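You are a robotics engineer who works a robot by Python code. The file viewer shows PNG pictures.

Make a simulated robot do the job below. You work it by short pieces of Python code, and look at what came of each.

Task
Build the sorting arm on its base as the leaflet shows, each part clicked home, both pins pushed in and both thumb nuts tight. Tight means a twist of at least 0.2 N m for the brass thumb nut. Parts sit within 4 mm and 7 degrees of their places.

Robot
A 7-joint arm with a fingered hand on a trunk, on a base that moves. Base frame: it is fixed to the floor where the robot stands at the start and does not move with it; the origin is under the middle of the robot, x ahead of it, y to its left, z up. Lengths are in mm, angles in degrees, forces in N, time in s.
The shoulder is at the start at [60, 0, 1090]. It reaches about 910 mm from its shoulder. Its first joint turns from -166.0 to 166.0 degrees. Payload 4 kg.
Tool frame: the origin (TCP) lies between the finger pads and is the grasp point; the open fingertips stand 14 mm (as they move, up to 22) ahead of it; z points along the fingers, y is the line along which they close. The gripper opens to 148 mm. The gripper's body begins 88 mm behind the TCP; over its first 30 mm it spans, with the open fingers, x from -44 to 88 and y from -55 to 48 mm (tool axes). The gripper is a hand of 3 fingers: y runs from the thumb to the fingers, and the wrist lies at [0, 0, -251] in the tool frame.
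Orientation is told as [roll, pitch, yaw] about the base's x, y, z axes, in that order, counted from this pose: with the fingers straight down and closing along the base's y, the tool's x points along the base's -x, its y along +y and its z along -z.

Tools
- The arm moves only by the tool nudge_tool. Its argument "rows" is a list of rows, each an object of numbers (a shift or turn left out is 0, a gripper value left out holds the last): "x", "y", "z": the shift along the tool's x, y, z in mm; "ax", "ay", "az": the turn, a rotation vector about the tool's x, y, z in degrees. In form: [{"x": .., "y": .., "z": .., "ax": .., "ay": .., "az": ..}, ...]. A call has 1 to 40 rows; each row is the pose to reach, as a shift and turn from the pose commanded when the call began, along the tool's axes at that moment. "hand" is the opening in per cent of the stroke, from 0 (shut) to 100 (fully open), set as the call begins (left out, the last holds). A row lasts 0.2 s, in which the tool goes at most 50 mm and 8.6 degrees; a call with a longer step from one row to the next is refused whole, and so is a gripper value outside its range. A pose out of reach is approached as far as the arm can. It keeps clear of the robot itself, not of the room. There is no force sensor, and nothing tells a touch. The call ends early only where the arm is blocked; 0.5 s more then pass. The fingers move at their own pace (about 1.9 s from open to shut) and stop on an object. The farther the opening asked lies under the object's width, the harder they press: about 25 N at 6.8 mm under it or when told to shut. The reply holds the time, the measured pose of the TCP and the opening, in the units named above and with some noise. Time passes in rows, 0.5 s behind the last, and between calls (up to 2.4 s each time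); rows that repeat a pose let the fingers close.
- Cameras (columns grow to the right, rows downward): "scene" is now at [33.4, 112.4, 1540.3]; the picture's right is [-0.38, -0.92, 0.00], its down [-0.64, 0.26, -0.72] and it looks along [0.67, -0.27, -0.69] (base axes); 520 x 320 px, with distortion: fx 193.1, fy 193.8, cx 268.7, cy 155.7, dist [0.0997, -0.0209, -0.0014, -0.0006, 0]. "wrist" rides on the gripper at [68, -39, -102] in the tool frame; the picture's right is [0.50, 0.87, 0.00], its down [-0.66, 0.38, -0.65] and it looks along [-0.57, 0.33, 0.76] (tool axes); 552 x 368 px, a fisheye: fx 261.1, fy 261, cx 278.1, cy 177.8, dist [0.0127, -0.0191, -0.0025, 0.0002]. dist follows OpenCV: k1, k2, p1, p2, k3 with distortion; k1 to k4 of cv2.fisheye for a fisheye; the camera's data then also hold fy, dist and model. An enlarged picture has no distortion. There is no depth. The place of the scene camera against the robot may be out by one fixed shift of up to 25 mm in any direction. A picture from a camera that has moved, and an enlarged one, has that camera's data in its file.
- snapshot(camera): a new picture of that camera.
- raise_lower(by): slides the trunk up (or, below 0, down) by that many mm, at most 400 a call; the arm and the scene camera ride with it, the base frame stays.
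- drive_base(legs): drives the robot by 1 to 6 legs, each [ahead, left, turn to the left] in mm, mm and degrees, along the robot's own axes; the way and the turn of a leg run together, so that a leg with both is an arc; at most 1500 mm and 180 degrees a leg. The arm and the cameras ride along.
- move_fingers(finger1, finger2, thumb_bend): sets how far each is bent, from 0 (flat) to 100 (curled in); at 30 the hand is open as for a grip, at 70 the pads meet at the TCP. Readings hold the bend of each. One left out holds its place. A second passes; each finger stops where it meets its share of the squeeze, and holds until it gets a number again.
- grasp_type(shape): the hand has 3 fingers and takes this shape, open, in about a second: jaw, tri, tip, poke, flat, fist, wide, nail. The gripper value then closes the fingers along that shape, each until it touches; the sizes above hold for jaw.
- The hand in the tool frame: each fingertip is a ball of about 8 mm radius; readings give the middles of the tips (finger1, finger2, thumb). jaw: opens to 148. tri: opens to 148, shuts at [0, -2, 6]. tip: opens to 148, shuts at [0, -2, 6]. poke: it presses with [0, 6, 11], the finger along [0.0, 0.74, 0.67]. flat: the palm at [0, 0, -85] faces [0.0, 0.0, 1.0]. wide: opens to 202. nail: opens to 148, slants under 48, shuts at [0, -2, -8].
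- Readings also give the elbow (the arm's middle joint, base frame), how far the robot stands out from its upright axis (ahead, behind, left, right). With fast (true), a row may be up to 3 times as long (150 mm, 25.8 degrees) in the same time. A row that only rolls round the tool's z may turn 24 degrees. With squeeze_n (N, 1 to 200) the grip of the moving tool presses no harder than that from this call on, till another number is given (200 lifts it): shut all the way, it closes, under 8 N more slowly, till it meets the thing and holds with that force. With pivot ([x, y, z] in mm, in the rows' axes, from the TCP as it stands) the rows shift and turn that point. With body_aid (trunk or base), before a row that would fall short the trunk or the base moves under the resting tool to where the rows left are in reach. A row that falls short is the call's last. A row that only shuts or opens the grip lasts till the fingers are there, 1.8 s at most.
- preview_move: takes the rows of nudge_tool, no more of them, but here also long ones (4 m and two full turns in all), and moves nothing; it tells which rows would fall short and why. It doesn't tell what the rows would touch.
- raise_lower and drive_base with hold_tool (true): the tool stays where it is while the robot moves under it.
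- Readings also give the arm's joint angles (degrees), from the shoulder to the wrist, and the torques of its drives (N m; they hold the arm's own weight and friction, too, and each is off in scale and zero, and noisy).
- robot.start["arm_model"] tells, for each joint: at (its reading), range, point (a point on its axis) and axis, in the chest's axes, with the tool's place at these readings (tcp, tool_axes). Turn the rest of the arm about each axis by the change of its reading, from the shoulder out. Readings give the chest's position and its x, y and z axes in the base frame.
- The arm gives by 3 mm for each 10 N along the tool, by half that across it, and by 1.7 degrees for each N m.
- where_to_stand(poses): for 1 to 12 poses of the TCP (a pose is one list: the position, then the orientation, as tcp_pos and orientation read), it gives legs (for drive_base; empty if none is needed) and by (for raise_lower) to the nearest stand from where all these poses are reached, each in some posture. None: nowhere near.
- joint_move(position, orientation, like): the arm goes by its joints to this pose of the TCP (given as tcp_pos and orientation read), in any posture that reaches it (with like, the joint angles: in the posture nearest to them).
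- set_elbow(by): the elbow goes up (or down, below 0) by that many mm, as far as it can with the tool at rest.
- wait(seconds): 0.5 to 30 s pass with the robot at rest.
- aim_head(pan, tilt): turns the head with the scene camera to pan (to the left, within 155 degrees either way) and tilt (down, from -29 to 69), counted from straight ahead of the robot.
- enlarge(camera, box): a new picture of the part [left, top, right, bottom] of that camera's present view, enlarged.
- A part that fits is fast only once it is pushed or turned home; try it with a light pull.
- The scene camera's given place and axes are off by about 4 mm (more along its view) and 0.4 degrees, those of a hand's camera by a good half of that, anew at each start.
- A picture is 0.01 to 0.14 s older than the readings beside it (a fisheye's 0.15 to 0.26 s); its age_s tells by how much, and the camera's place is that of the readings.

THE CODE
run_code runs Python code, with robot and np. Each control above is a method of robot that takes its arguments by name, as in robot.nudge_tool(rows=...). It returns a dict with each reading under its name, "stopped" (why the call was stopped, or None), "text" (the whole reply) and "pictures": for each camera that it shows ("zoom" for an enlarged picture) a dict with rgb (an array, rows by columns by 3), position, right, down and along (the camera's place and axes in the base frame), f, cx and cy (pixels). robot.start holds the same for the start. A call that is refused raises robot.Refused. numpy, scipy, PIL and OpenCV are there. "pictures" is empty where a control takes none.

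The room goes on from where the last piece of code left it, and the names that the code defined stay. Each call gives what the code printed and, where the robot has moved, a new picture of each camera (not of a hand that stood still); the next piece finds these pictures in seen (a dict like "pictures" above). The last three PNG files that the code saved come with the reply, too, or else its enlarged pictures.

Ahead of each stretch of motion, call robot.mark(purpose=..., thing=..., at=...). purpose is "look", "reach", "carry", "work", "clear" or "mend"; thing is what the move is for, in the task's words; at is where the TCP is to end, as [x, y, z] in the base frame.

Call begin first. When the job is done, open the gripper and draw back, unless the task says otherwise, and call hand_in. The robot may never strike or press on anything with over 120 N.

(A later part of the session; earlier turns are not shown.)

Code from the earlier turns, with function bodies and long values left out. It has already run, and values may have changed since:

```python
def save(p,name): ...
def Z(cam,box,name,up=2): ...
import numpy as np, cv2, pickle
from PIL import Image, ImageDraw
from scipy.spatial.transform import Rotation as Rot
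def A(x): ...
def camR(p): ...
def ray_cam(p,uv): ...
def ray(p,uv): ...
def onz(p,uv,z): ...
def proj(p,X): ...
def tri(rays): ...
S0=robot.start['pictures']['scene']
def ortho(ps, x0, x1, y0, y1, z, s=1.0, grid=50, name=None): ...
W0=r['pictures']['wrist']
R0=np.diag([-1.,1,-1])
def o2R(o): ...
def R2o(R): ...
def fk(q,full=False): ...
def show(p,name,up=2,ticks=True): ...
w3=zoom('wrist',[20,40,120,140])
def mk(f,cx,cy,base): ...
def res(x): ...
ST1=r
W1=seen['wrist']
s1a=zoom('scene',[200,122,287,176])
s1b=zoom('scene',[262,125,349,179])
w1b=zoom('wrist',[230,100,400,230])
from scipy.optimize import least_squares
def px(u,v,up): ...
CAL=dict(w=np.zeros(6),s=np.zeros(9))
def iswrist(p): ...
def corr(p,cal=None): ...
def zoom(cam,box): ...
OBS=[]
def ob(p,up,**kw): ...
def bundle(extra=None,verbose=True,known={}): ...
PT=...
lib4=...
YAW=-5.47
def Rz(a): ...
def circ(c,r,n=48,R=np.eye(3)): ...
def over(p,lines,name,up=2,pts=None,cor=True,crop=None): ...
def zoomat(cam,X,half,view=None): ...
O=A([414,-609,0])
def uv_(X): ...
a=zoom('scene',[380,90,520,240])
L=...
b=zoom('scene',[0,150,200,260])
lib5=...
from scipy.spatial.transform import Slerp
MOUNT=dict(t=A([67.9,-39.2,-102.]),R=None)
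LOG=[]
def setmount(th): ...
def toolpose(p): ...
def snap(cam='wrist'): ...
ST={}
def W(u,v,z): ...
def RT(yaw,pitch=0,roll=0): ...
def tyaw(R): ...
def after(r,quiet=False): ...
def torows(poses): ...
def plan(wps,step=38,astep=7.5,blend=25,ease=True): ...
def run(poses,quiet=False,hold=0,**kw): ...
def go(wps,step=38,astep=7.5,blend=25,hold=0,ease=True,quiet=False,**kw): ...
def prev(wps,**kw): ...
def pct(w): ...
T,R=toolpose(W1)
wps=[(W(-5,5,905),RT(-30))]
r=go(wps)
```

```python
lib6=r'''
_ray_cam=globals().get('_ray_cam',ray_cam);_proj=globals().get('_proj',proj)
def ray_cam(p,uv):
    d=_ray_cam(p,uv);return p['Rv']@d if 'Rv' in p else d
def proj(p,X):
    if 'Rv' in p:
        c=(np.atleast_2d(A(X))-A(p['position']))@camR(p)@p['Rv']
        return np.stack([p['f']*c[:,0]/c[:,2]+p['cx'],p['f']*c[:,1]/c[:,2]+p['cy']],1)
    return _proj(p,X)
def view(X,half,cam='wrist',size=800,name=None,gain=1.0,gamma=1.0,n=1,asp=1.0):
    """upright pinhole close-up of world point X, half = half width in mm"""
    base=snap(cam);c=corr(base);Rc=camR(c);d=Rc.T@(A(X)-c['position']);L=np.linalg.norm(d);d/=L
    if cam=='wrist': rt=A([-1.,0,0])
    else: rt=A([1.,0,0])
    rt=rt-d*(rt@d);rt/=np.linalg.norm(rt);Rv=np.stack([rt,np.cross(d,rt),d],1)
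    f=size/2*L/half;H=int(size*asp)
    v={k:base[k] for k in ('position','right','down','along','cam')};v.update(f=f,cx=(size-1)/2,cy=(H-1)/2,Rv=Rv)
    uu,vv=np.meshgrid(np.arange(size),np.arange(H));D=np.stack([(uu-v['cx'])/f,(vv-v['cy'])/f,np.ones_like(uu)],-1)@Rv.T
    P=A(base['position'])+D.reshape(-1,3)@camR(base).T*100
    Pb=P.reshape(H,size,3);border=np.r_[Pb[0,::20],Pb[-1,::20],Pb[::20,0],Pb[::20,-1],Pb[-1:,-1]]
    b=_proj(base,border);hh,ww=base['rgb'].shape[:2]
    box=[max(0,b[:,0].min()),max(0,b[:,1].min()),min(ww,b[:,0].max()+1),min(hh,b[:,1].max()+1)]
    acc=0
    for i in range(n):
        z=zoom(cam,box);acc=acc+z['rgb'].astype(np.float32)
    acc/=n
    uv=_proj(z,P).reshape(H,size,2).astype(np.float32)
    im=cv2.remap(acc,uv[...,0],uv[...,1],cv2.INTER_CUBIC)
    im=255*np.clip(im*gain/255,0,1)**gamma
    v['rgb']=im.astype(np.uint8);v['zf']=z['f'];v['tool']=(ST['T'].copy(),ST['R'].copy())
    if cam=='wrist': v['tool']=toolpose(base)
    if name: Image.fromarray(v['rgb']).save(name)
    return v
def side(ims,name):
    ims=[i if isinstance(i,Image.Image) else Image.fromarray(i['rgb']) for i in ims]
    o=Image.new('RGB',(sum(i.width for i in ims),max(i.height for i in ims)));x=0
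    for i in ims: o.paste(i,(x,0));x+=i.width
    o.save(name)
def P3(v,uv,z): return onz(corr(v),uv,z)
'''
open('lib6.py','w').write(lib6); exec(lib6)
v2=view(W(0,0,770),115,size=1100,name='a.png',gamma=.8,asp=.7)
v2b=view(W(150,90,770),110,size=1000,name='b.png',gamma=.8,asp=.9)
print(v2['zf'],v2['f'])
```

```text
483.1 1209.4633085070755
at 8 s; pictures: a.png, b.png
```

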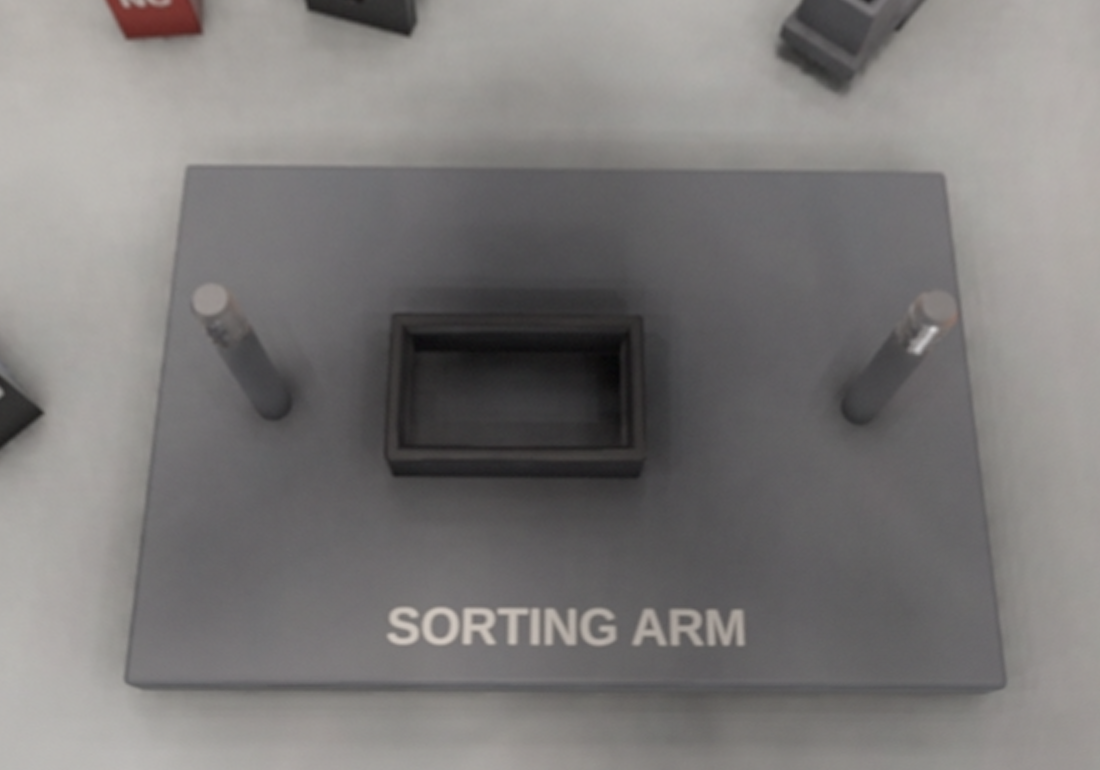

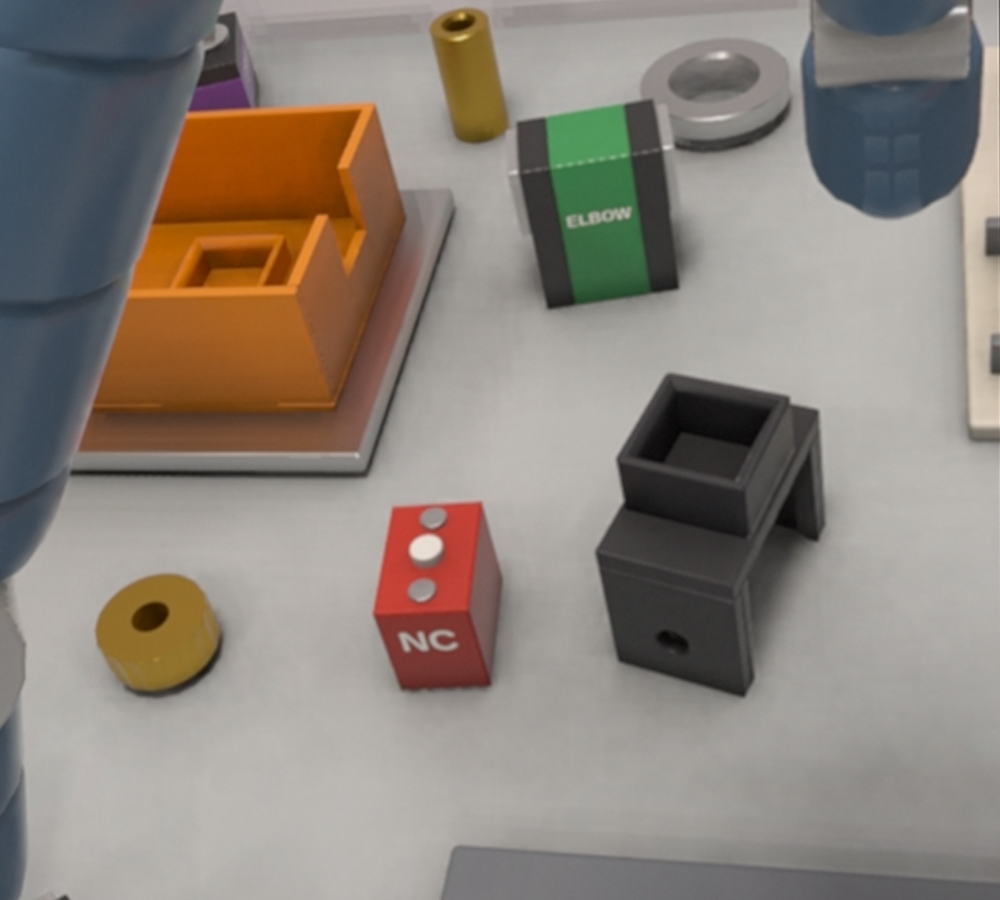

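```python
ob(v2,1,BL=(188,166),BR=(944,174),FR=(1005,685),FL=(126,682),PL=(210,299),PR=(937,307),kBL=(391,314),kBR=(643,316),kFL=(385,458),kFR=(645,459))
ob(v2b,1,sp1=(459,21),bear=(717,73),nutB=(150,616),nc=(426,547),oFR=(301,290),BL=(455,847))
CON=lambda P,w,s:[(P[a][2]-P[b][2])/.15 for a,b in [('BL','BR'),('BL','FL'),('BL','FR'),('PL','PR'),('nutA','nutB'),('nc','no'),('dBL','dBR'),('dBL','dhL'),('leafBL','leafBR'),('kBL','kBR'),('kBL','kFL'),('kBL','kFR')]]
PT=bundle(CON,verbose=['BL','BR','FL','FR','PL','PR','sp1','kBL','kBR','kFL','kFR','nutB','nc','bear'])
s=uv_(PT['sp1']);print(s)
r=go([(W(250,125,880),RT(-30)),(W(s[0],s[1],825),RT(-30))],hand=pct(44))
print(r['fingertips'],r['bend'])
v3=view(PT['sp1']-[0,0,10],45,name='a.png',gamma=.8)
```

```text
wrist [-0.05 -2.6  -8.07  0.18  0.34  0.01] +- [0.85 2.1  2.9  0.07 0.09 0.06]
scene [  0.63   2.32  -5.46   0.05   0.35  -0.07  -4.9    2.51 -19.85] +- [2.78 2.72 3.05 0.13 0.12 0.07 2.96 2.89 4.71]
BL [ 474.97 -529.31  758.97] [1.01 0.83 3.44] [0.72 0.33 4.4  0.54 0.06 0.11]
BR [ 456.58 -707.64  759.02] [0.96 0.83 3.44] [0.36 0.74 2.3  0.73 0.14]
FL [ 356.68 -516.86  758.91] [1.07 0.75 3.44] [0.88 0.95 2.85 0.04]
FR [ 338.48 -695.34  758.97] [0.92 0.8  3.44] [1.09 1.04 2.78 0.1 ]
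PL [ 413.59 -548.26  815.82] [1.06 0.78 3.44] [0.73 0.8  1.29 0.32 0.13]
PR [ 400.27 -675.8   815.82] [0.99 0.83 3.44] [0.07 1.06 1.05 0.12]
bear [ 732.99 -581.77  757.73] [1.81 1.05 3.72] [2.9  1.21 0.66 0.46]
kBL [ 426.45 -576.18  773.22] [1.05 0.81 3.5 ] [0.7  1.03 0.14]
kBR [ 420.97 -629.59  773.24] [1.02 0.8  3.5 ] [0.09 0.67 0.06]
kFL [ 394.7  -573.05  773.2 ] [1.04 0.78 3.5 ] [0.85 1.06 0.09]
kFR [ 389.33 -626.05  773.23] [1.01 0.79 3.5 ] [0.89 0.05]
nc [ 536.07 -520.02  775.07] [1.24 0.86 3.57] [0.6  0.35 0.5  0.21 0.09]
nutB [ 534.91 -453.66  759.01] [1.26 0.95 3.56] [0.56 0.43 0.55 0.13]
sp1 [ 740.09 -507.86  781.  ] [1.74 1.03 3.69] [0.4  0.58 0.06]
[314.96 131.76 781.  ]
t11 uvz [313.51 131.71 823.53] rpy [  0.03   0.16 -30.08] err [-1.45 -0.05 -1.47] [ 0.11  0.12 -0.08] w 44.0 q [-159  -82 -126   52  -60   68  -37] elb [  21   35 1179] chest z 1152.0
[[26.1, 15.6, 5.4], [-26.1, 15.7, 5.4], [-0.1, -29.6, 5.1]] [58.0, 58.0, 58.0]
at 11 s; pictures: scene, wrist, a.png
```

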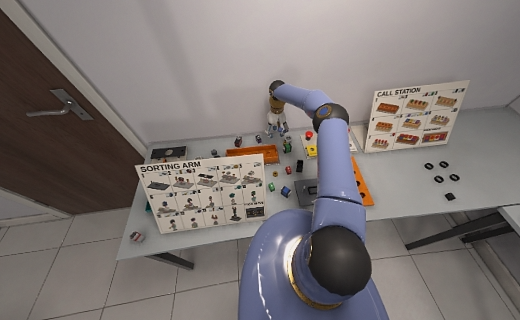

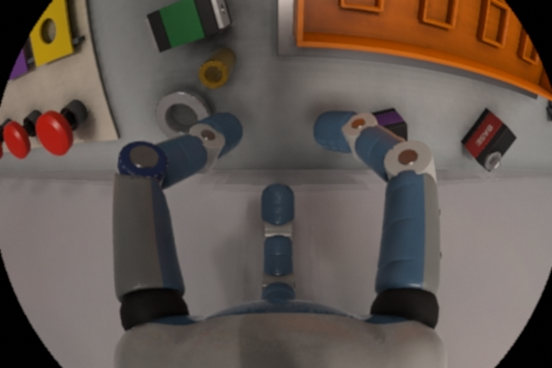

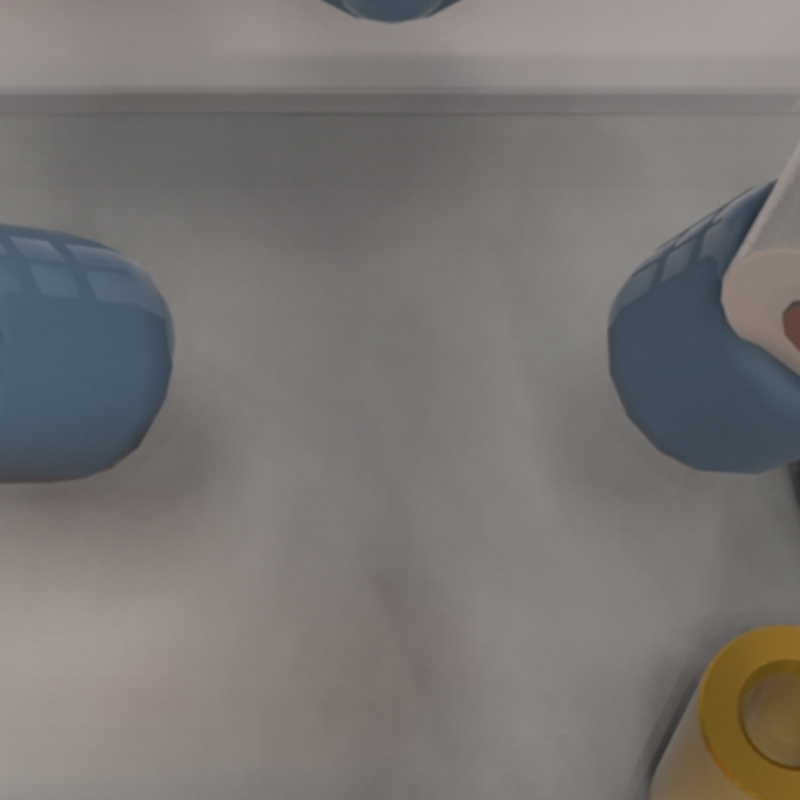

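```python
a=zoom('scene',[235,115,322,169]);show(a,'a.png',2.5)
b=view(W(300,130,760),130,name='b.png',size=1000,asp=.8)
print(uv_(P3(v3,(790,712),781)))
```

```text
[275.52  94.55 781.  ]
at 11 s; pictures: a.png, b.png
```

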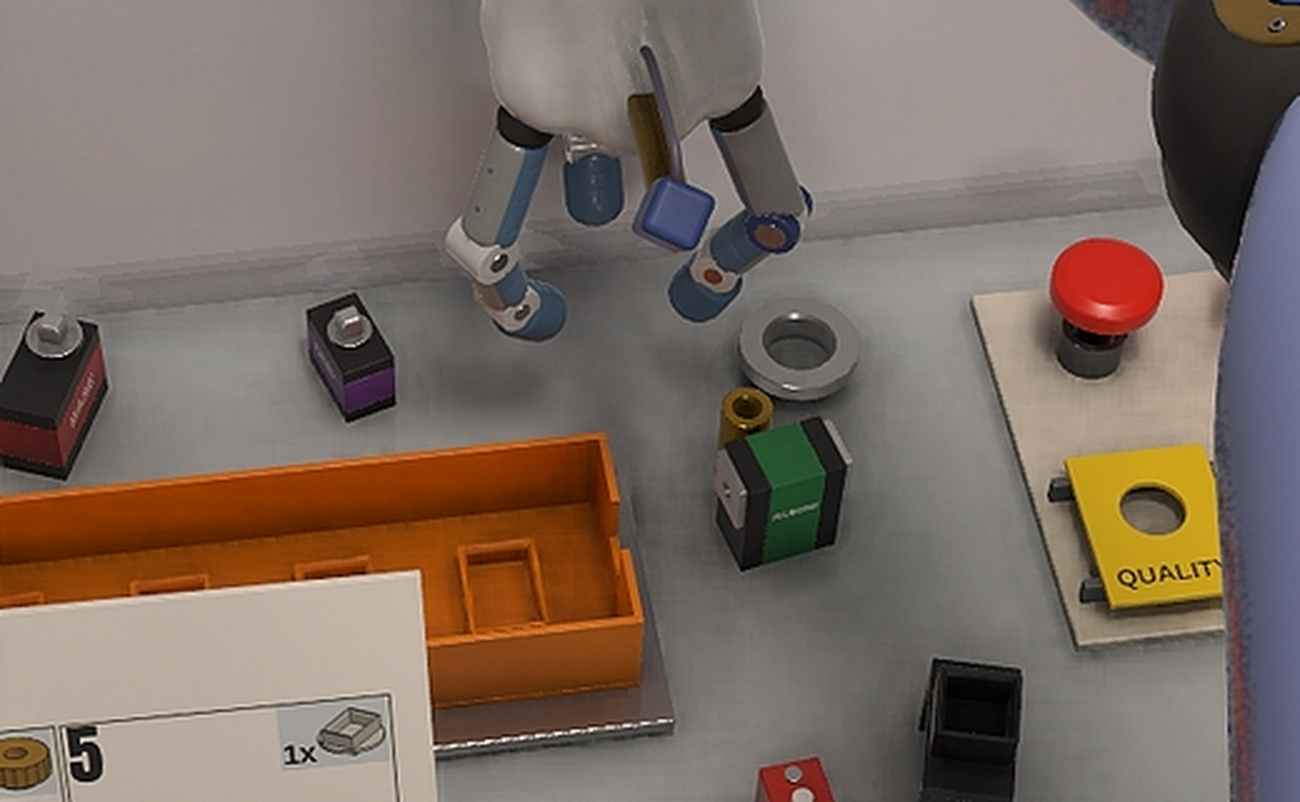

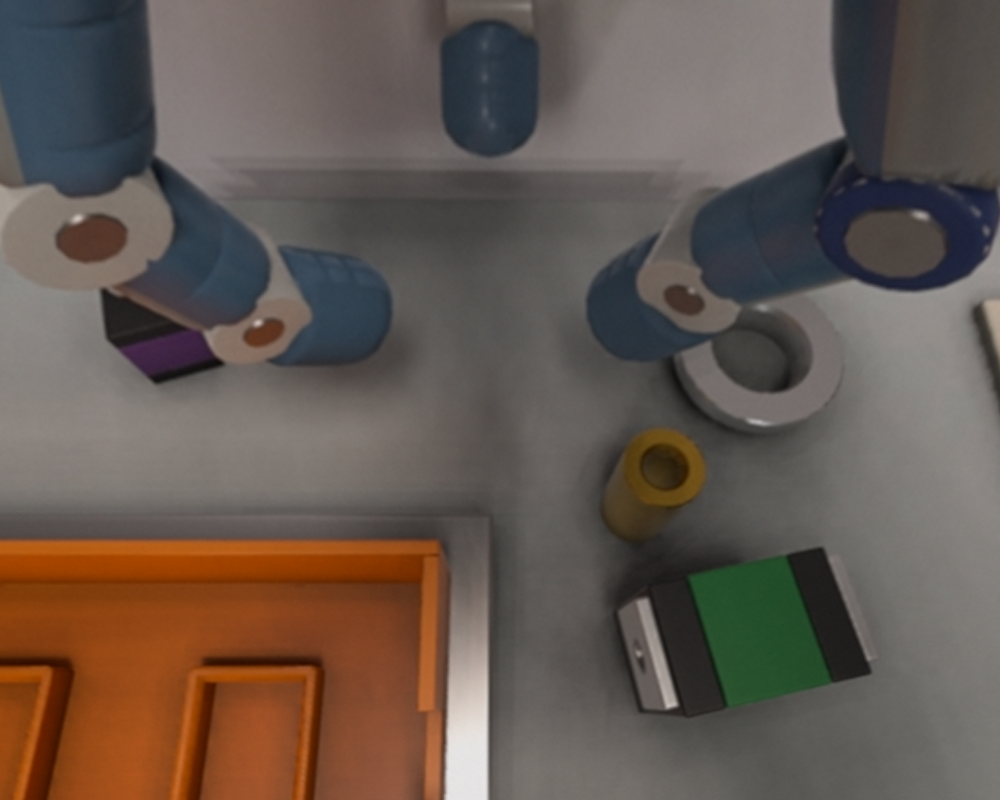

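```python
v3b=b;s2=a
v3c=view(W(280,80,770),55,name='a.png',size=900,gamma=.8)
OBS[:]=[o for o in OBS if not (abs(o[1]['f']-w3['f'])<1e-6 and o[0] in('BL','BR','FL','FR'))]
ob(s2,2.5,sp1n=(747,405),oBR=(605,434),gFL=(748,491),gBR=(821,419),bear=(799,343))
ob(s1b,3,oBR=(248,346),gBL=(393,356),gBR=(507,325),gFL=(420,413),gFR=(537,381))
ob(v2b,1,oBR=(375,103),gBL=(517,122),gBR=(653,100),gFL=(520,172),gFR=(662,149),gbFL=(548,307),gbFR=(678,288))
ob(v3b,1,oBR=(441,541),sp1n=(665,467),gBL=(650,586),gBR=(822,548),gFL=(688,715),gFR=(872,674))
ob(s1a,3,oBR=(1345,399))
PT=bundle(CON,verbose=[])
for n in ['sp1n','oBR','gBL','gBR','gFL','gFR','bear','BL','BR','FL','FR','PL','PR']: print(n,uv_(PT[n]))
```

```text
wrist [ 0.45 -2.51 -8.12  0.12  0.31  0.  ] +- [0.84 2.06 2.63 0.06 0.06 0.06]
scene [  0.49   3.31  -7.08   0.12   0.3   -0.03  -4.32   1.9  -19.75] +- [2.76 2.75 2.77 0.12 0.11 0.07 2.75 2.88 4.74]
sp1n [279.49  90.79 767.6 ]
oBR [256.84 142.15 791.65]
gBL [248.54 101.54 788.9 ]
gBR [255.85  66.49 788.55]
gFL [225.59  96.79 789.44]
gFR [232.39  61.81 789.49]
bear [315.47  57.96 758.01]
BL [ 53.35  85.43 759.35]
BR [ 51.94 -93.79 759.39]
FL [-65.54  86.52 759.32]
FR [-66.78 -92.72 759.32]
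PL [ -6.05  60.74 816.2 ]
PR [ -7.17 -67.38 816.2 ]
at 11 s; pictures: a.png
```

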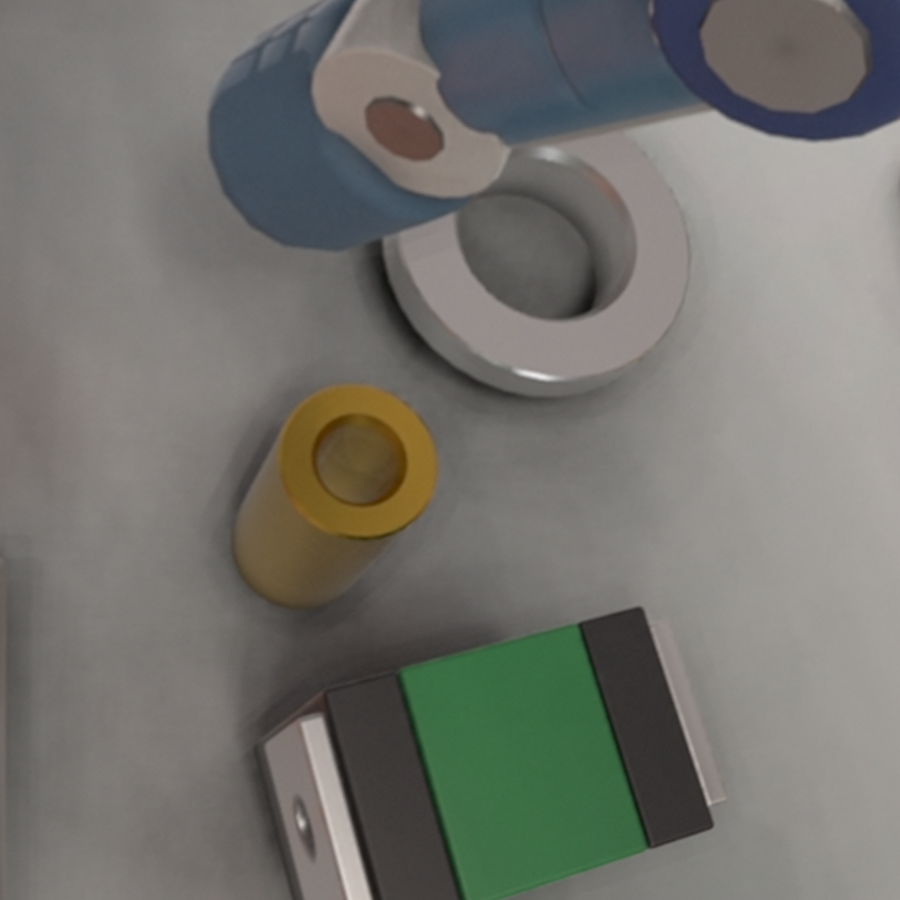

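```python
def tipover(p,T,R,tips,name,up=1):
    L=[]
    for col,cal in (('red',CAL),('lime',dict(w=np.r_[0,0,0,CAL['w'][3:]],s=CAL['s']))):
        q=corr(p,cal)
        for t in tips:
            X=T+R@A(t);d=X-q['position'];d/=np.linalg.norm(d);e1=np.cross(d,[0,1,0]);e1/=np.linalg.norm(e1)
            C=circ(X,8,R=np.stack([e1,np.cross(d,e1),d],1));L.append((proj(q,C),col))
    im=Image.fromarray(p['rgb']);im=im.resize((int(im.width*up),int(im.height*up)),Image.LANCZOS);dr=ImageDraw.Draw(im)
    for uv,col in L: dr.line([tuple(x) for x in (uv+.5)*up-.5],fill=col)
    im.save(name)
def symtips(r,z): return [[r*.866,r/2,z],[-r*.866,r/2,z],[0,-r,z]]
vt=view(ST['T'],50,size=1000,gamma=.7,asp=.7)
tipover(vt,ST['T'],ST['R'],symtips(30,5.3),'a.png')
tipover(W1,*toolpose(W1),symtips(82,6),'b.png',2.5)
for l in LOG: print(l['tcp']-l['T'],l['o']-R2o(l['R']))
```

```text
[ 0.61 -1.12  1.26] [ 0.07 -0.16 -0.07]
[-0.64 -2.33 -0.03] [-0.03  0.04 -0.05]
at 11 s; pictures: a.png, b.png
```

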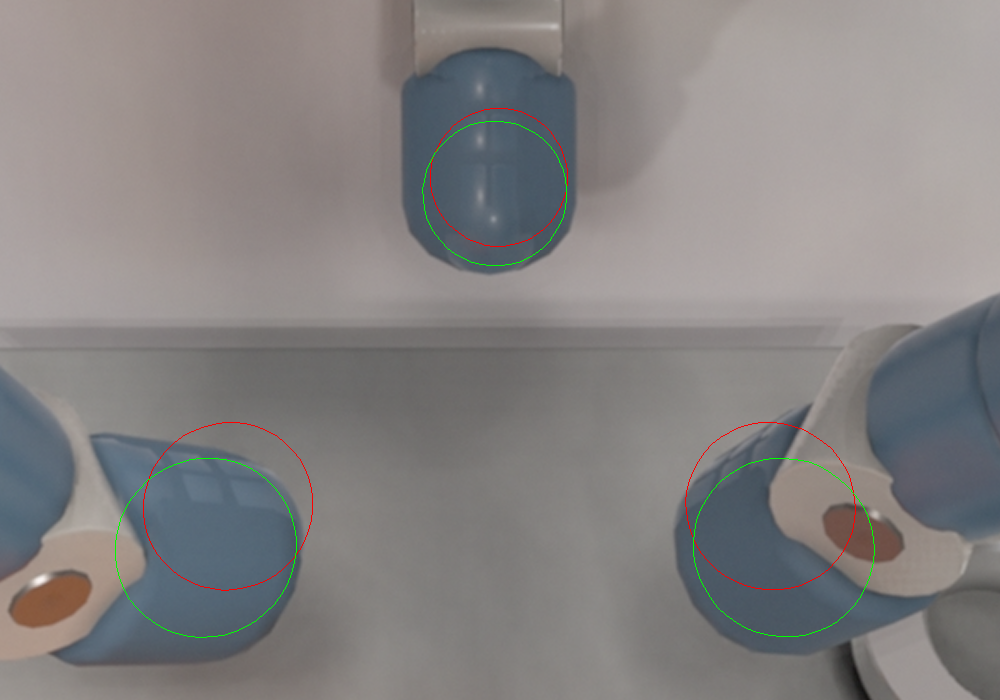

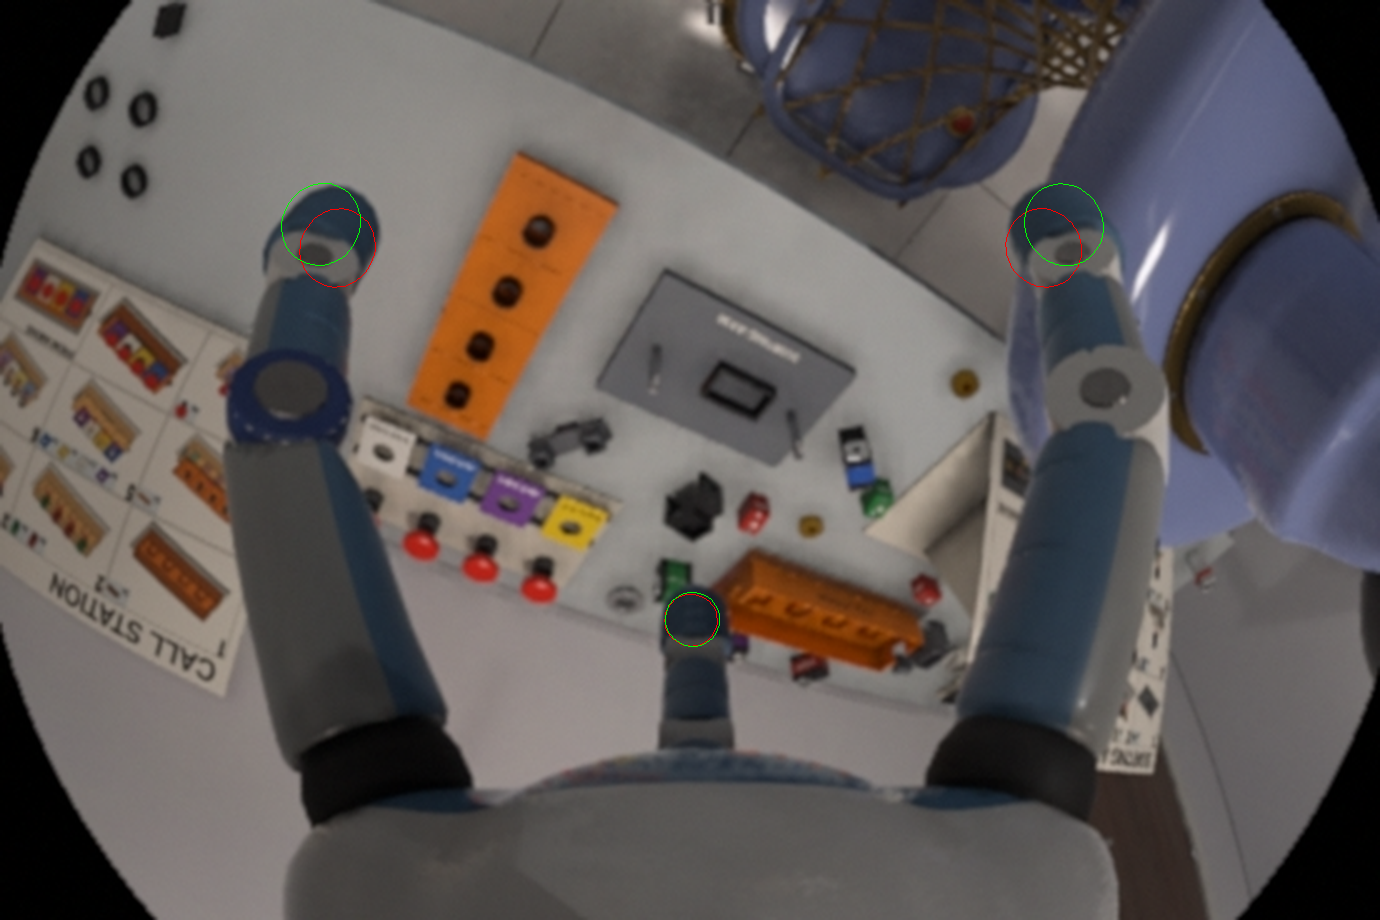

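```python
lib7=r'''
VOFF={}
def vkey(p): return (p['cam'],)+tuple(np.round(A(p['position']),1))
def corr(p,cal=None,voff=True):
    cal=cal or CAL
    R=camR(p);o=A(p['position']);q=dict(p)
    if p['cam']=='wrist':
        c=cal['w'];o=o+R@c[:3]
    else:
        c=cal['s'];o=o+R@c[:3]+c[6:9]
    R=R@Rot.from_rotvec(np.radians(c[3:6])).as_matrix()
    if voff and vkey(p) in VOFF:
        e=VOFF[vkey(p)];o=o+e[:3];R=Rot.from_rotvec(np.radians(e[3:])).as_matrix()@R
    q.update(position=o,right=R[:,0],down=R[:,1],along=R[:,2]);return q
def bundle(extra=None,verbose=(),sv=.7,sr=.05):
    names=sorted({n for n,_,_ in OBS if len({vkey(p) for m,p,_ in OBS if m==n})>1})
    ob_=[o for o in OBS if o[0] in names]
    X0=[tri([(corr(p)['position'],camR(corr(p))@d) for m,p,d in ob_ if m==n])[0] for n in names]
    idx={n:i for i,n in enumerate(names)};vk=sorted({vkey(p) for _,p,_ in ob_});vi=np.array([vk.index(vkey(p)) for _,p,_ in ob_]);pi=np.array([idx[n] for n,_,_ in ob_])
    Rs=A([camR(p) for _,p,_ in ob_]);Os=A([p['position'] for _,p,_ in ob_]);Ds=A([d for _,_,d in ob_]);isw=np.array([p['cam']=='wrist' for _,p,_ in ob_])
    sig=A([np.hypot((1.2 if 'Rv' in p else .8*d[2])/p['f'],0.0004) for _,p,d in ob_]);nv=len(vk);k0=15+6*nv
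    def res(x,raw=False):
        w=x[:6];s=x[6:15];V=x[15:k0].reshape(-1,6);X=x[k0:].reshape(-1,3)
        o=Os+np.where(isw[:,None],Rs@w[:3],Rs@s[:3]+s[6:9])+V[vi,:3]
        dw=Ds@Rot.from_rotvec(np.radians(w[3:])).as_matrix().T;ds=Ds@Rot.from_rotvec(np.radians(s[3:6])).as_matrix().T
        d=np.einsum('nij,nj->ni',Rs,np.where(isw[:,None],dw,ds));d=d+np.cross(np.radians(V[vi,3:]),d)
        v=X[pi]-o;L=np.linalg.norm(v,axis=1);e=np.cross(v,d)
        if raw: return np.linalg.norm(e,axis=1)
        e=e/(L*sig)[:,None];n=np.linalg.norm(e,axis=1,keepdims=True);e=e/(1+(n/3)**2)**.25
        out=[e.ravel(),w/A([2,2,3,.3,.3,.3]),s/A([3,3,6,.3,.3,.3,12,12,12]),(V/A([sv]*3+[sr]*3)).ravel(),
             [(w[0]+128*np.radians(w[4])-.05)/.25,(w[1]-128*np.radians(w[3])+.27)/.7,(w[2]+2)/1.5]]
        if extra: out.append(A(extra({n:X[i] for n,i in idx.items()},w,s)))
        return np.concatenate(out)
    r=least_squares(res,np.r_[CAL['w'],CAL['s'],np.zeros(6*nv),np.ravel(X0)],x_scale='jac')
    CAL['w']=r.x[:6];CAL['s']=r.x[6:15];X=r.x[k0:].reshape(-1,3);e=res(r.x,True)
    VOFF.clear();VOFF.update({k:r.x[15+6*i:21+6*i] for i,k in enumerate(vk)})
    sd=np.sqrt(np.diag(np.linalg.inv(r.jac.T@r.jac)))
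    print('wrist',CAL['w'],'+-',sd[:6],'cost',round(r.cost,1),len(ob_));print('scene',CAL['s'])
    PT={n:X[i] for n,i in idx.items()}
    for n in verbose:
        if n in PT: print(n,uv_(PT[n]),sd[k0+3*idx[n]:k0+3+3*idx[n]],A([ee for ee,o in zip(e,ob_) if o[0]==n]))
    return PT
'''
open('lib7.py','w').write(lib7); exec(lib7)
CON2=lambda P,w,s:CON(P,w,s)+[(P['sp1'][2]-P['sp1n'][2])/.1]
for sv,sr in ((.1,.01),(1.0,.08)):
    PT=bundle(CON2,verbose=['sp1n','BL','BR','FL','FR','PL','PR','bear'],sv=sv,sr=sr)
    for k,e in VOFF.items(): print(k[0],e)
```

```text
wrist [-0.36 -0.85 -5.84  0.25  0.2   0.01] +- [0.29 0.64 1.04 0.05 0.06 0.05] cost 79.2 104
scene [  0.24   3.48  -7.32   0.02   0.37  -0.06  -0.41   1.05 -19.83]
sp1n [277.91  92.73 779.  ] [0.84 0.51 1.45] [6.74 0.15]
BL [ 55.44  84.08 758.63] [0.7  0.41 1.16] [0.45 0.34 0.28 0.08 0.07]
BR [ 54.04 -94.94 758.66] [0.73 0.5  1.16] [0.6  1.01 0.49 0.19]
FL [-63.26  85.36 758.6 ] [0.69 0.46 1.16] [1.06 0.85 0.03]
FR [-64.71 -93.93 758.62] [0.66 0.46 1.16] [1.28 0.68 0.12]
PL [ -3.79  59.55 815.46] [0.7  0.37 1.13] [0.61 0.67 0.69 0.58 0.18]
PR [ -4.82 -68.52 815.47] [0.7  0.41 1.13] [0.26 0.87 1.11 0.21]
bear [318.15  56.86 756.08] [1.35 0.58 1.51] [2.72 0.65 0.81 1.04 1.26]
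scene [ 0.    0.02 -0.01  0.    0.    0.  ]
scene [-0.03 -0.01 -0.01 -0.    0.   -0.  ]
scene [ 0.02 -0.01  0.02 -0.   -0.01  0.  ]
wrist [ 0.02 -0.03  0.01  0.   -0.   -0.  ]
wrist [-0.02 -0.03 -0.01 -0.    0.   -0.  ]
wrist [ 0.01  0.07  0.03  0.   -0.    0.01]
wrist [-0.01 -0.01 -0.02 -0.    0.   -0.  ]
wrist [-0.43 -0.3  -2.76  0.09  0.22  0.11] +- [0.35 0.69 1.27 0.12 0.11 0.12] cost 55.9 104
scene [  0.09   1.13  -0.2    0.02   0.36   0.05  -3.2    3.82 -16.28]
sp1n [279.77  94.03 778.66] [1.4  0.95 1.77] [6.2  0.15]
BL [ 58.75  85.64 756.65] [1.26 0.78 1.52] [0.61 0.22 0.51 0.04 0.09]
BR [ 57.28 -93.8  756.67] [1.27 0.87 1.53] [0.33 0.75 0.44 0.12]
FL [-60.32  86.72 756.62] [1.17 0.84 1.53] [1.18 0.63 0.04]
FR [-61.63 -92.82 756.63] [1.17 0.87 1.53] [0.82 1.33 0.15]
PL [ -0.72  60.85 813.49] [1.16 0.73 1.46] [0.52 0.59 0.99 0.48 0.16]
PR [ -1.78 -67.5  813.5 ] [1.16 0.77 1.47] [0.28 0.53 0.67 0.11]
bear [321.12  58.26 755.27] [1.77 0.97 1.83] [1.86 0.29 0.71 0.71 0.85]
scene [-0.07  0.41 -0.13  0.02  0.03  0.04]
scene [-0.01 -0.18 -0.17 -0.02 -0.   -0.04]
scene [ 0.06 -0.2   0.19 -0.03 -0.03 -0.01]
wrist [ 1.02 -0.94 -0.02  0.03 -0.05 -0.08]
wrist [-0.88 -0.5   0.37 -0.04  0.03 -0.08]
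wrist [0.08 0.76 0.36 0.03 0.02 0.17]
wrist [-0.2   0.65 -0.59  0.01  0.   -0.  ]
at 11 s; pictures: none, as the robot has not moved
```

```python
OBS[:]=[o for o in OBS if o[0]!='sp1n']
PT=bundle(CON,sv=.8,sr=.06,verbose=['sp1','gBL','gBR','gFL','gFR','gbFL','oBR','bear','BL'])
for zt in (742,744,746):
    B=P3(v3c,(298,543),zt);o,d=ray(corr(v3c),(360,460));t=((B-o)[:2]@d[:2])/(d[:2]@d[:2]);print(zt,uv_(B),uv_(o+t*d),78*t/v3c['f'],66*np.linalg.norm(B-o)/v3c['f'])
a=view(W(280,92,770),50,cam='scene',size=700,gamma=.8)
B=P3(v3c,(298,543),744)
i1=over(a,[circ(B,8),circ(B+[0,0,34],8)],None,1);i2=over(v3c,[circ(B,8),circ(B+[0,0,34],8)],None,1,crop=(100,200,800,900))
side([i1,i2],'a.png')
```

```text
wrist [-0.42 -0.41 -3.17  0.1   0.21  0.1 ] +- [0.34 0.68 1.25 0.1  0.1  0.11] cost 48.3 102
scene [  0.11   1.43  -1.15   0.04   0.39   0.04  -2.85   3.74 -17.16]
sp1 [320.5  131.98 779.28] [1.69 0.85 1.68] [0.3  0.43 0.02]
gBL [253.02 101.32 787.16] [1.22 0.72 1.51] [0.27 0.06 0.01]
gBR [260.21  66.41 786.74] [1.21 0.76 1.48] [0.69 0.33 0.13 0.07]
gFL [230.31  96.71 787.66] [1.19 0.7  1.45] [1.33 1.24 0.26 0.13]
gFR [236.97  61.82 787.59] [1.18 0.74 1.43] [0.98 0.11 0.06]
oBR [261.29 141.65 789.93] [1.26 0.72 1.55] [0.25 0.78 0.21 0.08 0.86]
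bear [320.37  57.92 755.81] [1.66 0.85 1.74] [2.05 0.37 0.79 0.74 0.79]
BL [ 58.25  85.4  757.14] [1.17 0.69 1.43] [0.58 0.24 0.45 0.04 0.09]
742 [279.86  94.24 742.  ] [279.79  94.16 778.98] 8.66857367640654 8.928162747721037
744 [279.35  94.64 744.  ] [279.28  94.56 780.58] 8.575025773866177 8.831813460079694
746 [278.84  95.05 746.  ] [278.77  94.97 782.18] 8.481477871325817 8.73546417243835
at 11 s; pictures: a.png
```

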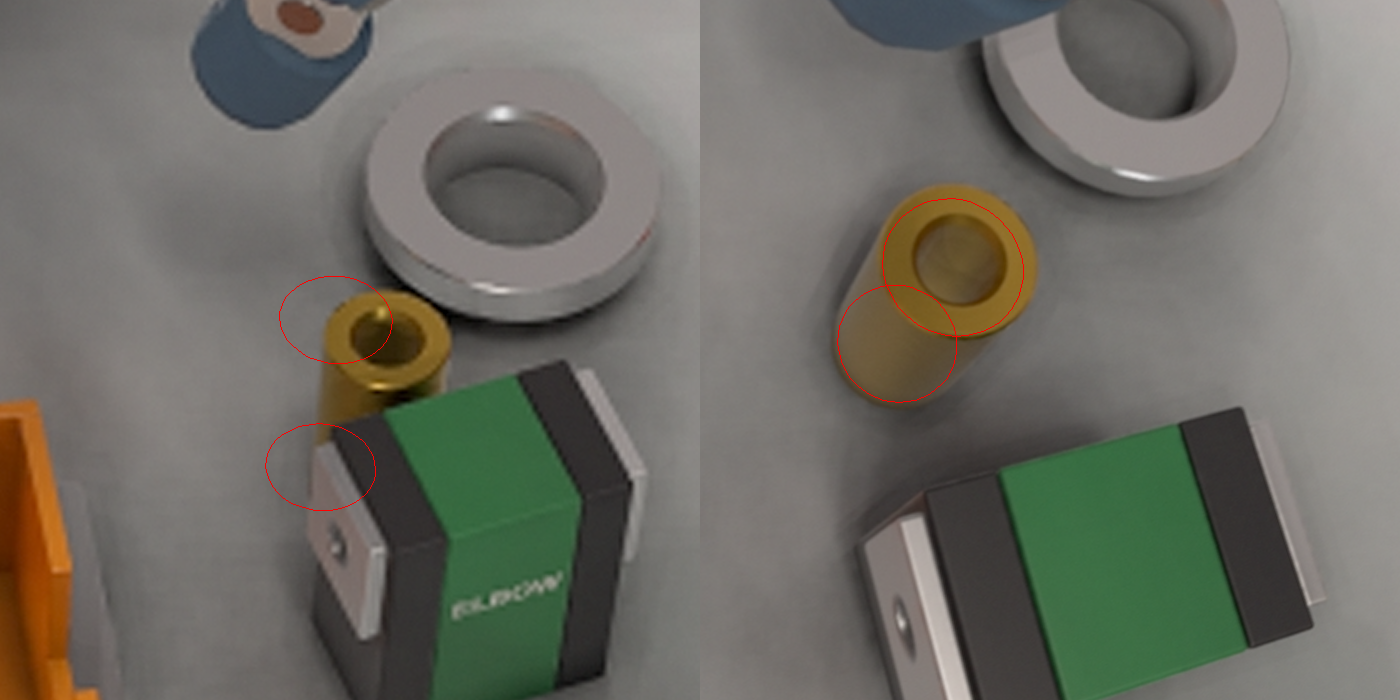

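```python
r=after(robot.wait(seconds=1.0))
a=view(W(278,88,770),50,cam='scene',size=700,gamma=.8);v3d=view(W(278,88,770),45,size=700,gamma=.8)
side([a,v3d],'a.png');print(v3d['position'],v3c['position'])
```

```text
t12 uvz [313.55 131.45 823.62] rpy [  0.05   0.09 -30.1 ] err [-1.41 -0.31 -1.38] [ 0.09  0.06 -0.1 ] w 44.0 q [-159  -82 -126   53  -60   68  -37] elb [  19   36 1181] chest z 1152.0
[ 660.7 -500.6  925.7] [ 660.8 -500.4  925.7]
at 12 s; pictures: scene, wrist, a.png
```

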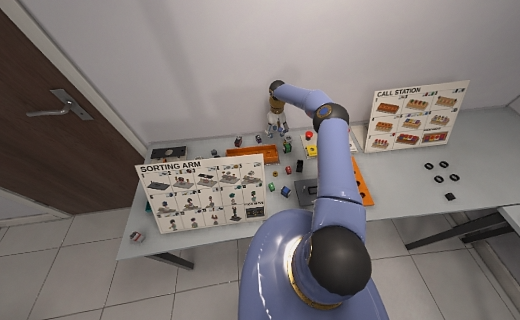

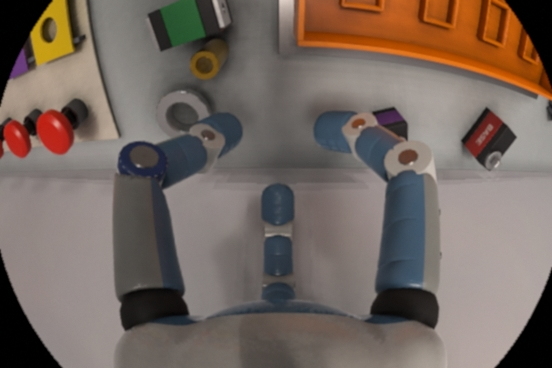

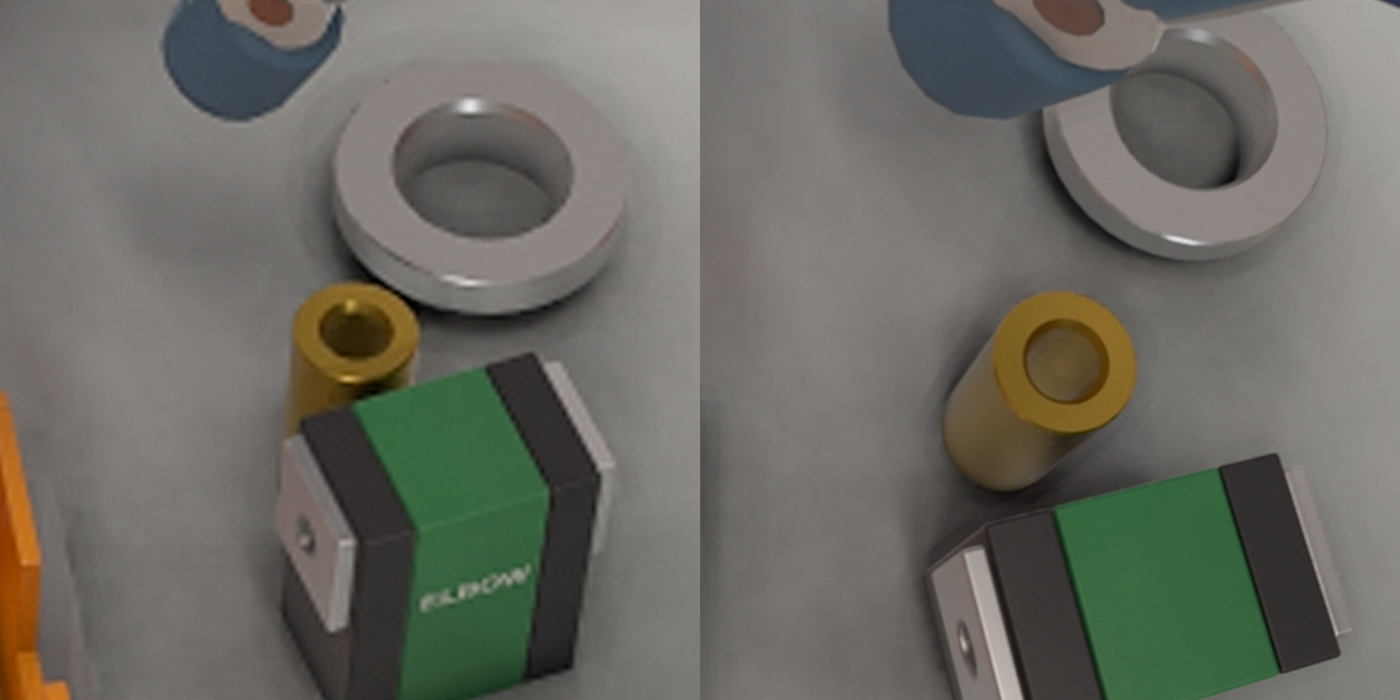

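```python
S=P3(v3d,(367,361),779.8);print(uv_(S));ob(v3d,1,sp1n=(367,361),gBL=(288,526),gBR=(577,453),gFR=(641,655))
nrm=Rz(YAW)@A([.98,.2,0])
G=S+3.5*nrm;G[2]=806
def sag(): return ST['T']-ST['cT']
r=go([(G-sag(),RT(-13.4))],step=25,hand=pct(27),hold=2)
v4=view(S-[0,0,5],40,name='a.png',gamma=.8,size=800)
print(r['fingertips'])
```

```text
[273.75  88.59 779.8 ]
t13 uvz [277.74  90.91 807.79] rpy [ -0.01   0.17 -13.39] err [-0.85  1.31  0.42] [0.02 0.16 0.01] w 26.7 q [-150  -80 -125   66  -64   63  -50] elb [   1  -15 1187] chest z 1152.0
[[14.6, 8.7, 4.9], [-14.5, 7.8, 4.4], [0.3, -19.5, 4.9]]
at 13 s; pictures: scene, wrist, a.png
```

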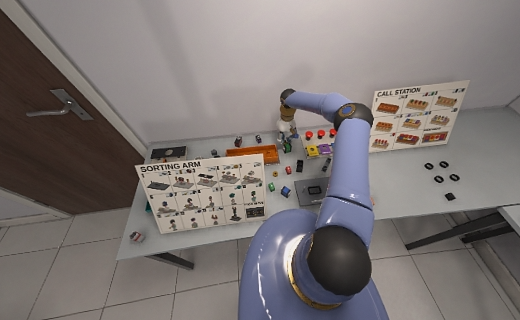

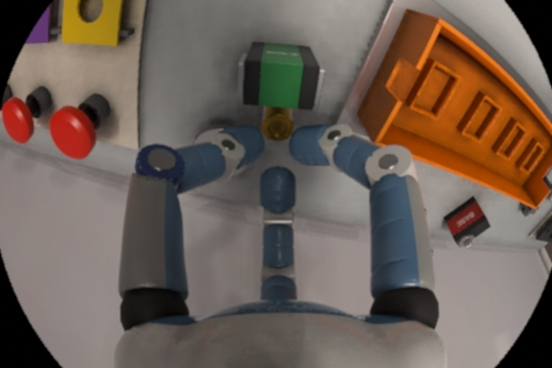

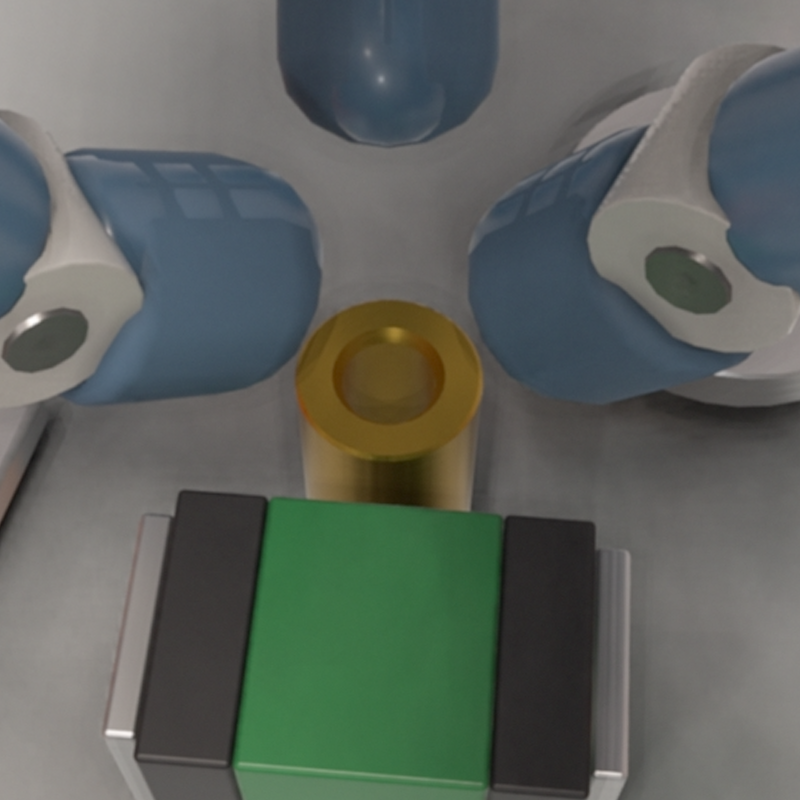

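```python
print(r['text'])
ob(v4,1,sp1n=(389,378),gBL=(180,491),gBR=(595,522),gFL=(137,756),gFR=(592,792))
PT=bundle(CON,sv=.6,sr=.06,verbose=['sp1','sp1n','gBL','gBR','gFL','gFR','BL'])
print(uv_(P3(v4,(389,378),779.8)))
```

```text
clock: 13.4
tcp_pos: [699.0, -548.0, 808.3]
orientation: [0.0, 0.1, -18.8]
grip_width: 26.7
shape: jaw
bend: [65.0, 66.0, 63.0]
fingertips: [[14.6, 8.7, 4.9], [-14.5, 7.8, 4.4], [0.3, -19.5, 4.9]]
joint angles: [-149.8, -79.8, -125.2, 66.4, -64.1, 63.4, -49.9]
joint torques: [-0.48, 19.81, 6.13, -2.66, 0.11, 0.05, -0.02]
elbow: [413.8, -623.9, 1187.2]
joints allow a turn about the tool's z of: [230.0, -120.0]
trunk travel left (down, up): [-587.0, 3.0]
robot x, y, heading: [62.8, -446.0, -5.1]
stands out: [704.0, 318.0, 326.0, 281.0]
chest position: [61.7, -447.2, 1152.0]
chest axes: [[0.9954, -0.0958, -0.0002], [0.0958, 0.9954, 0.0], [0.0002, 0.0, 1.0]]
head pan, tilt: [-8.1, 55.0]
wrist [-0.42 -0.71 -3.79  0.03  0.2   0.06] +- [0.31 0.66 1.18 0.09 0.08 0.1 ] cost 61.5 111
scene [  0.17   1.53  -1.65   0.09   0.39   0.03  -3.28   3.61 -17.45]
sp1 [319.87 131.95 780.54] [1.51 0.61 1.51] [0.29 0.47 0.03]
sp1n [272.84  88.77 780.29] [0.96 0.45 1.37] [0.19 0.12]
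gBL [252.13 101.44 788.84] [0.92 0.43 1.27] [0.36 0.35 0.15 0.09 0.11]
gBR [259.65  66.38 788.14] [0.92 0.46 1.27] [0.83 0.44 0.17 0.15 0.04 0.08]
gFL [229.24  96.66 788.95] [0.92 0.44 1.25] [1.61 1.52 0.17 0.32 0.09]
gFR [236.51  61.54 788.61] [0.9  0.46 1.25] [1.11 0.18 0.32 0.29 0.24]
BL [ 57.91  85.26 758.03] [1.03 0.54 1.31] [0.57 0.24 0.45 0.04 0.09]
[272.99  88.9  779.8 ]
at 13 s; pictures: none, as the robot has not moved
```

```python
r=after(robot.wait(seconds=0.5));print(r['bend'],r['fingertips'])
v4b=view(S-[0,0,5],40,name='a.png',gamma=.8,size=500)
```

```text
t14 uvz [277.78  90.94 807.74] rpy [ -0.04   0.19 -13.42] err [-0.81  1.34  0.37] [ 0.01  0.2  -0.02] w 27.2 q [-150  -80 -125   66  -64   63  -50] elb [   1  -15 1189] chest z 1152.0
[63.0, 63.0, 62.0] [[18.8, 11.3, 6.3], [-17.5, 10.8, 5.8], [-0.1, -21.0, 6.1]]
at 14 s; pictures: scene, wrist, a.png
```

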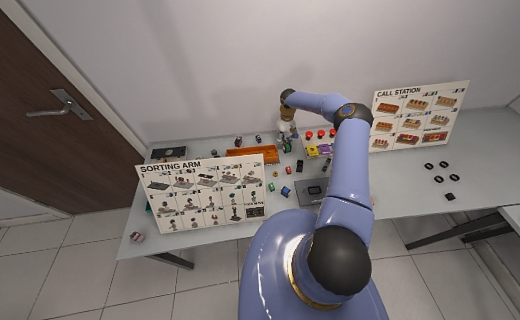

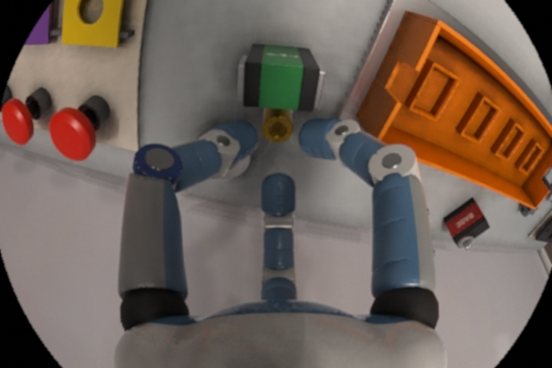

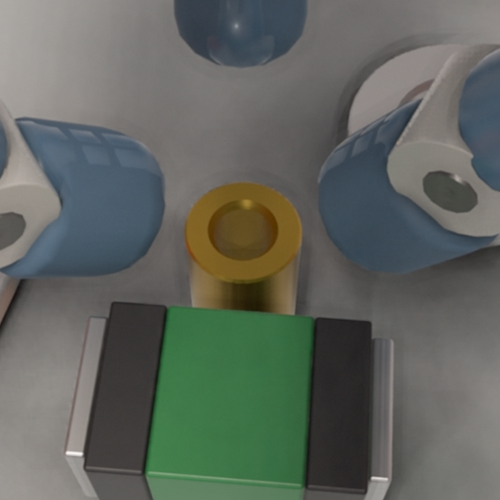

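```python
lib8=r'''
def to(T,R=None,fixR=True,**kw):
    """go so that the measured pose becomes T,R (carrying the present offset between command and measure)"""
    R=ST['R'] if R is None else R
    Rc=R@ST['R'].T@ST['cR'] if fixR else R
    return go([(A(T)-(ST['T']-ST['cT']),Rc)],**kw)
def rel(du=0,dv=0,dz=0,**kw):
    return go([(ST['cT']+Rz(YAW)@A([du,dv,dz]),ST['cR'])],**kw)
def grip(w=0,n=5,**kw):
    r=run([(ST['cT'],ST['cR'])]*n,hand=pct(w),**kw);print('   tips',r['fingertips'],r['bend']);return r
'''
open('lib8.py','w').write(lib8); exec(lib8)
r=to(W(275.8,89.4,779.5),RT(-13.4),step=10,hold=1)
v5=view(S-[0,0,5],40,gamma=.8,size=600)
robot.mark(purpose='reach',thing='brass spacer',at=list(ST['T']))
r=grip(0,n=6,squeeze_n=12)
v6=view(S-[0,0,5],40,gamma=.8,size=600);side([v5,v6],'a.png')
```

```text
t16 uvz [276.45  88.04 780.57] rpy [  0.02  -0.38 -13.37] err [-0.16 -0.02  1.44] [-0.06 -0.18  0.  ] w 27.2 q [-150  -82 -126   66  -66   61  -50] elb [  -2  -16 1174] chest z 1152.0
t17 uvz [276.43  88.13 780.37] rpy [  0.02  -0.38 -13.38] err [-0.18  0.07  1.23] [-0.06 -0.18 -0.01] w 15.5 q [-150  -82 -126   66  -66   61  -50] elb [  -2  -16 1174] chest z 1152.0
   tips [[11.6, 7.4, 5.6], [-8.0, 4.3, 4.6], [0.0, -17.1, 6.3]] [67.0, 70.0, 64.0]
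at 17 s; pictures: scene, wrist, a.png
```

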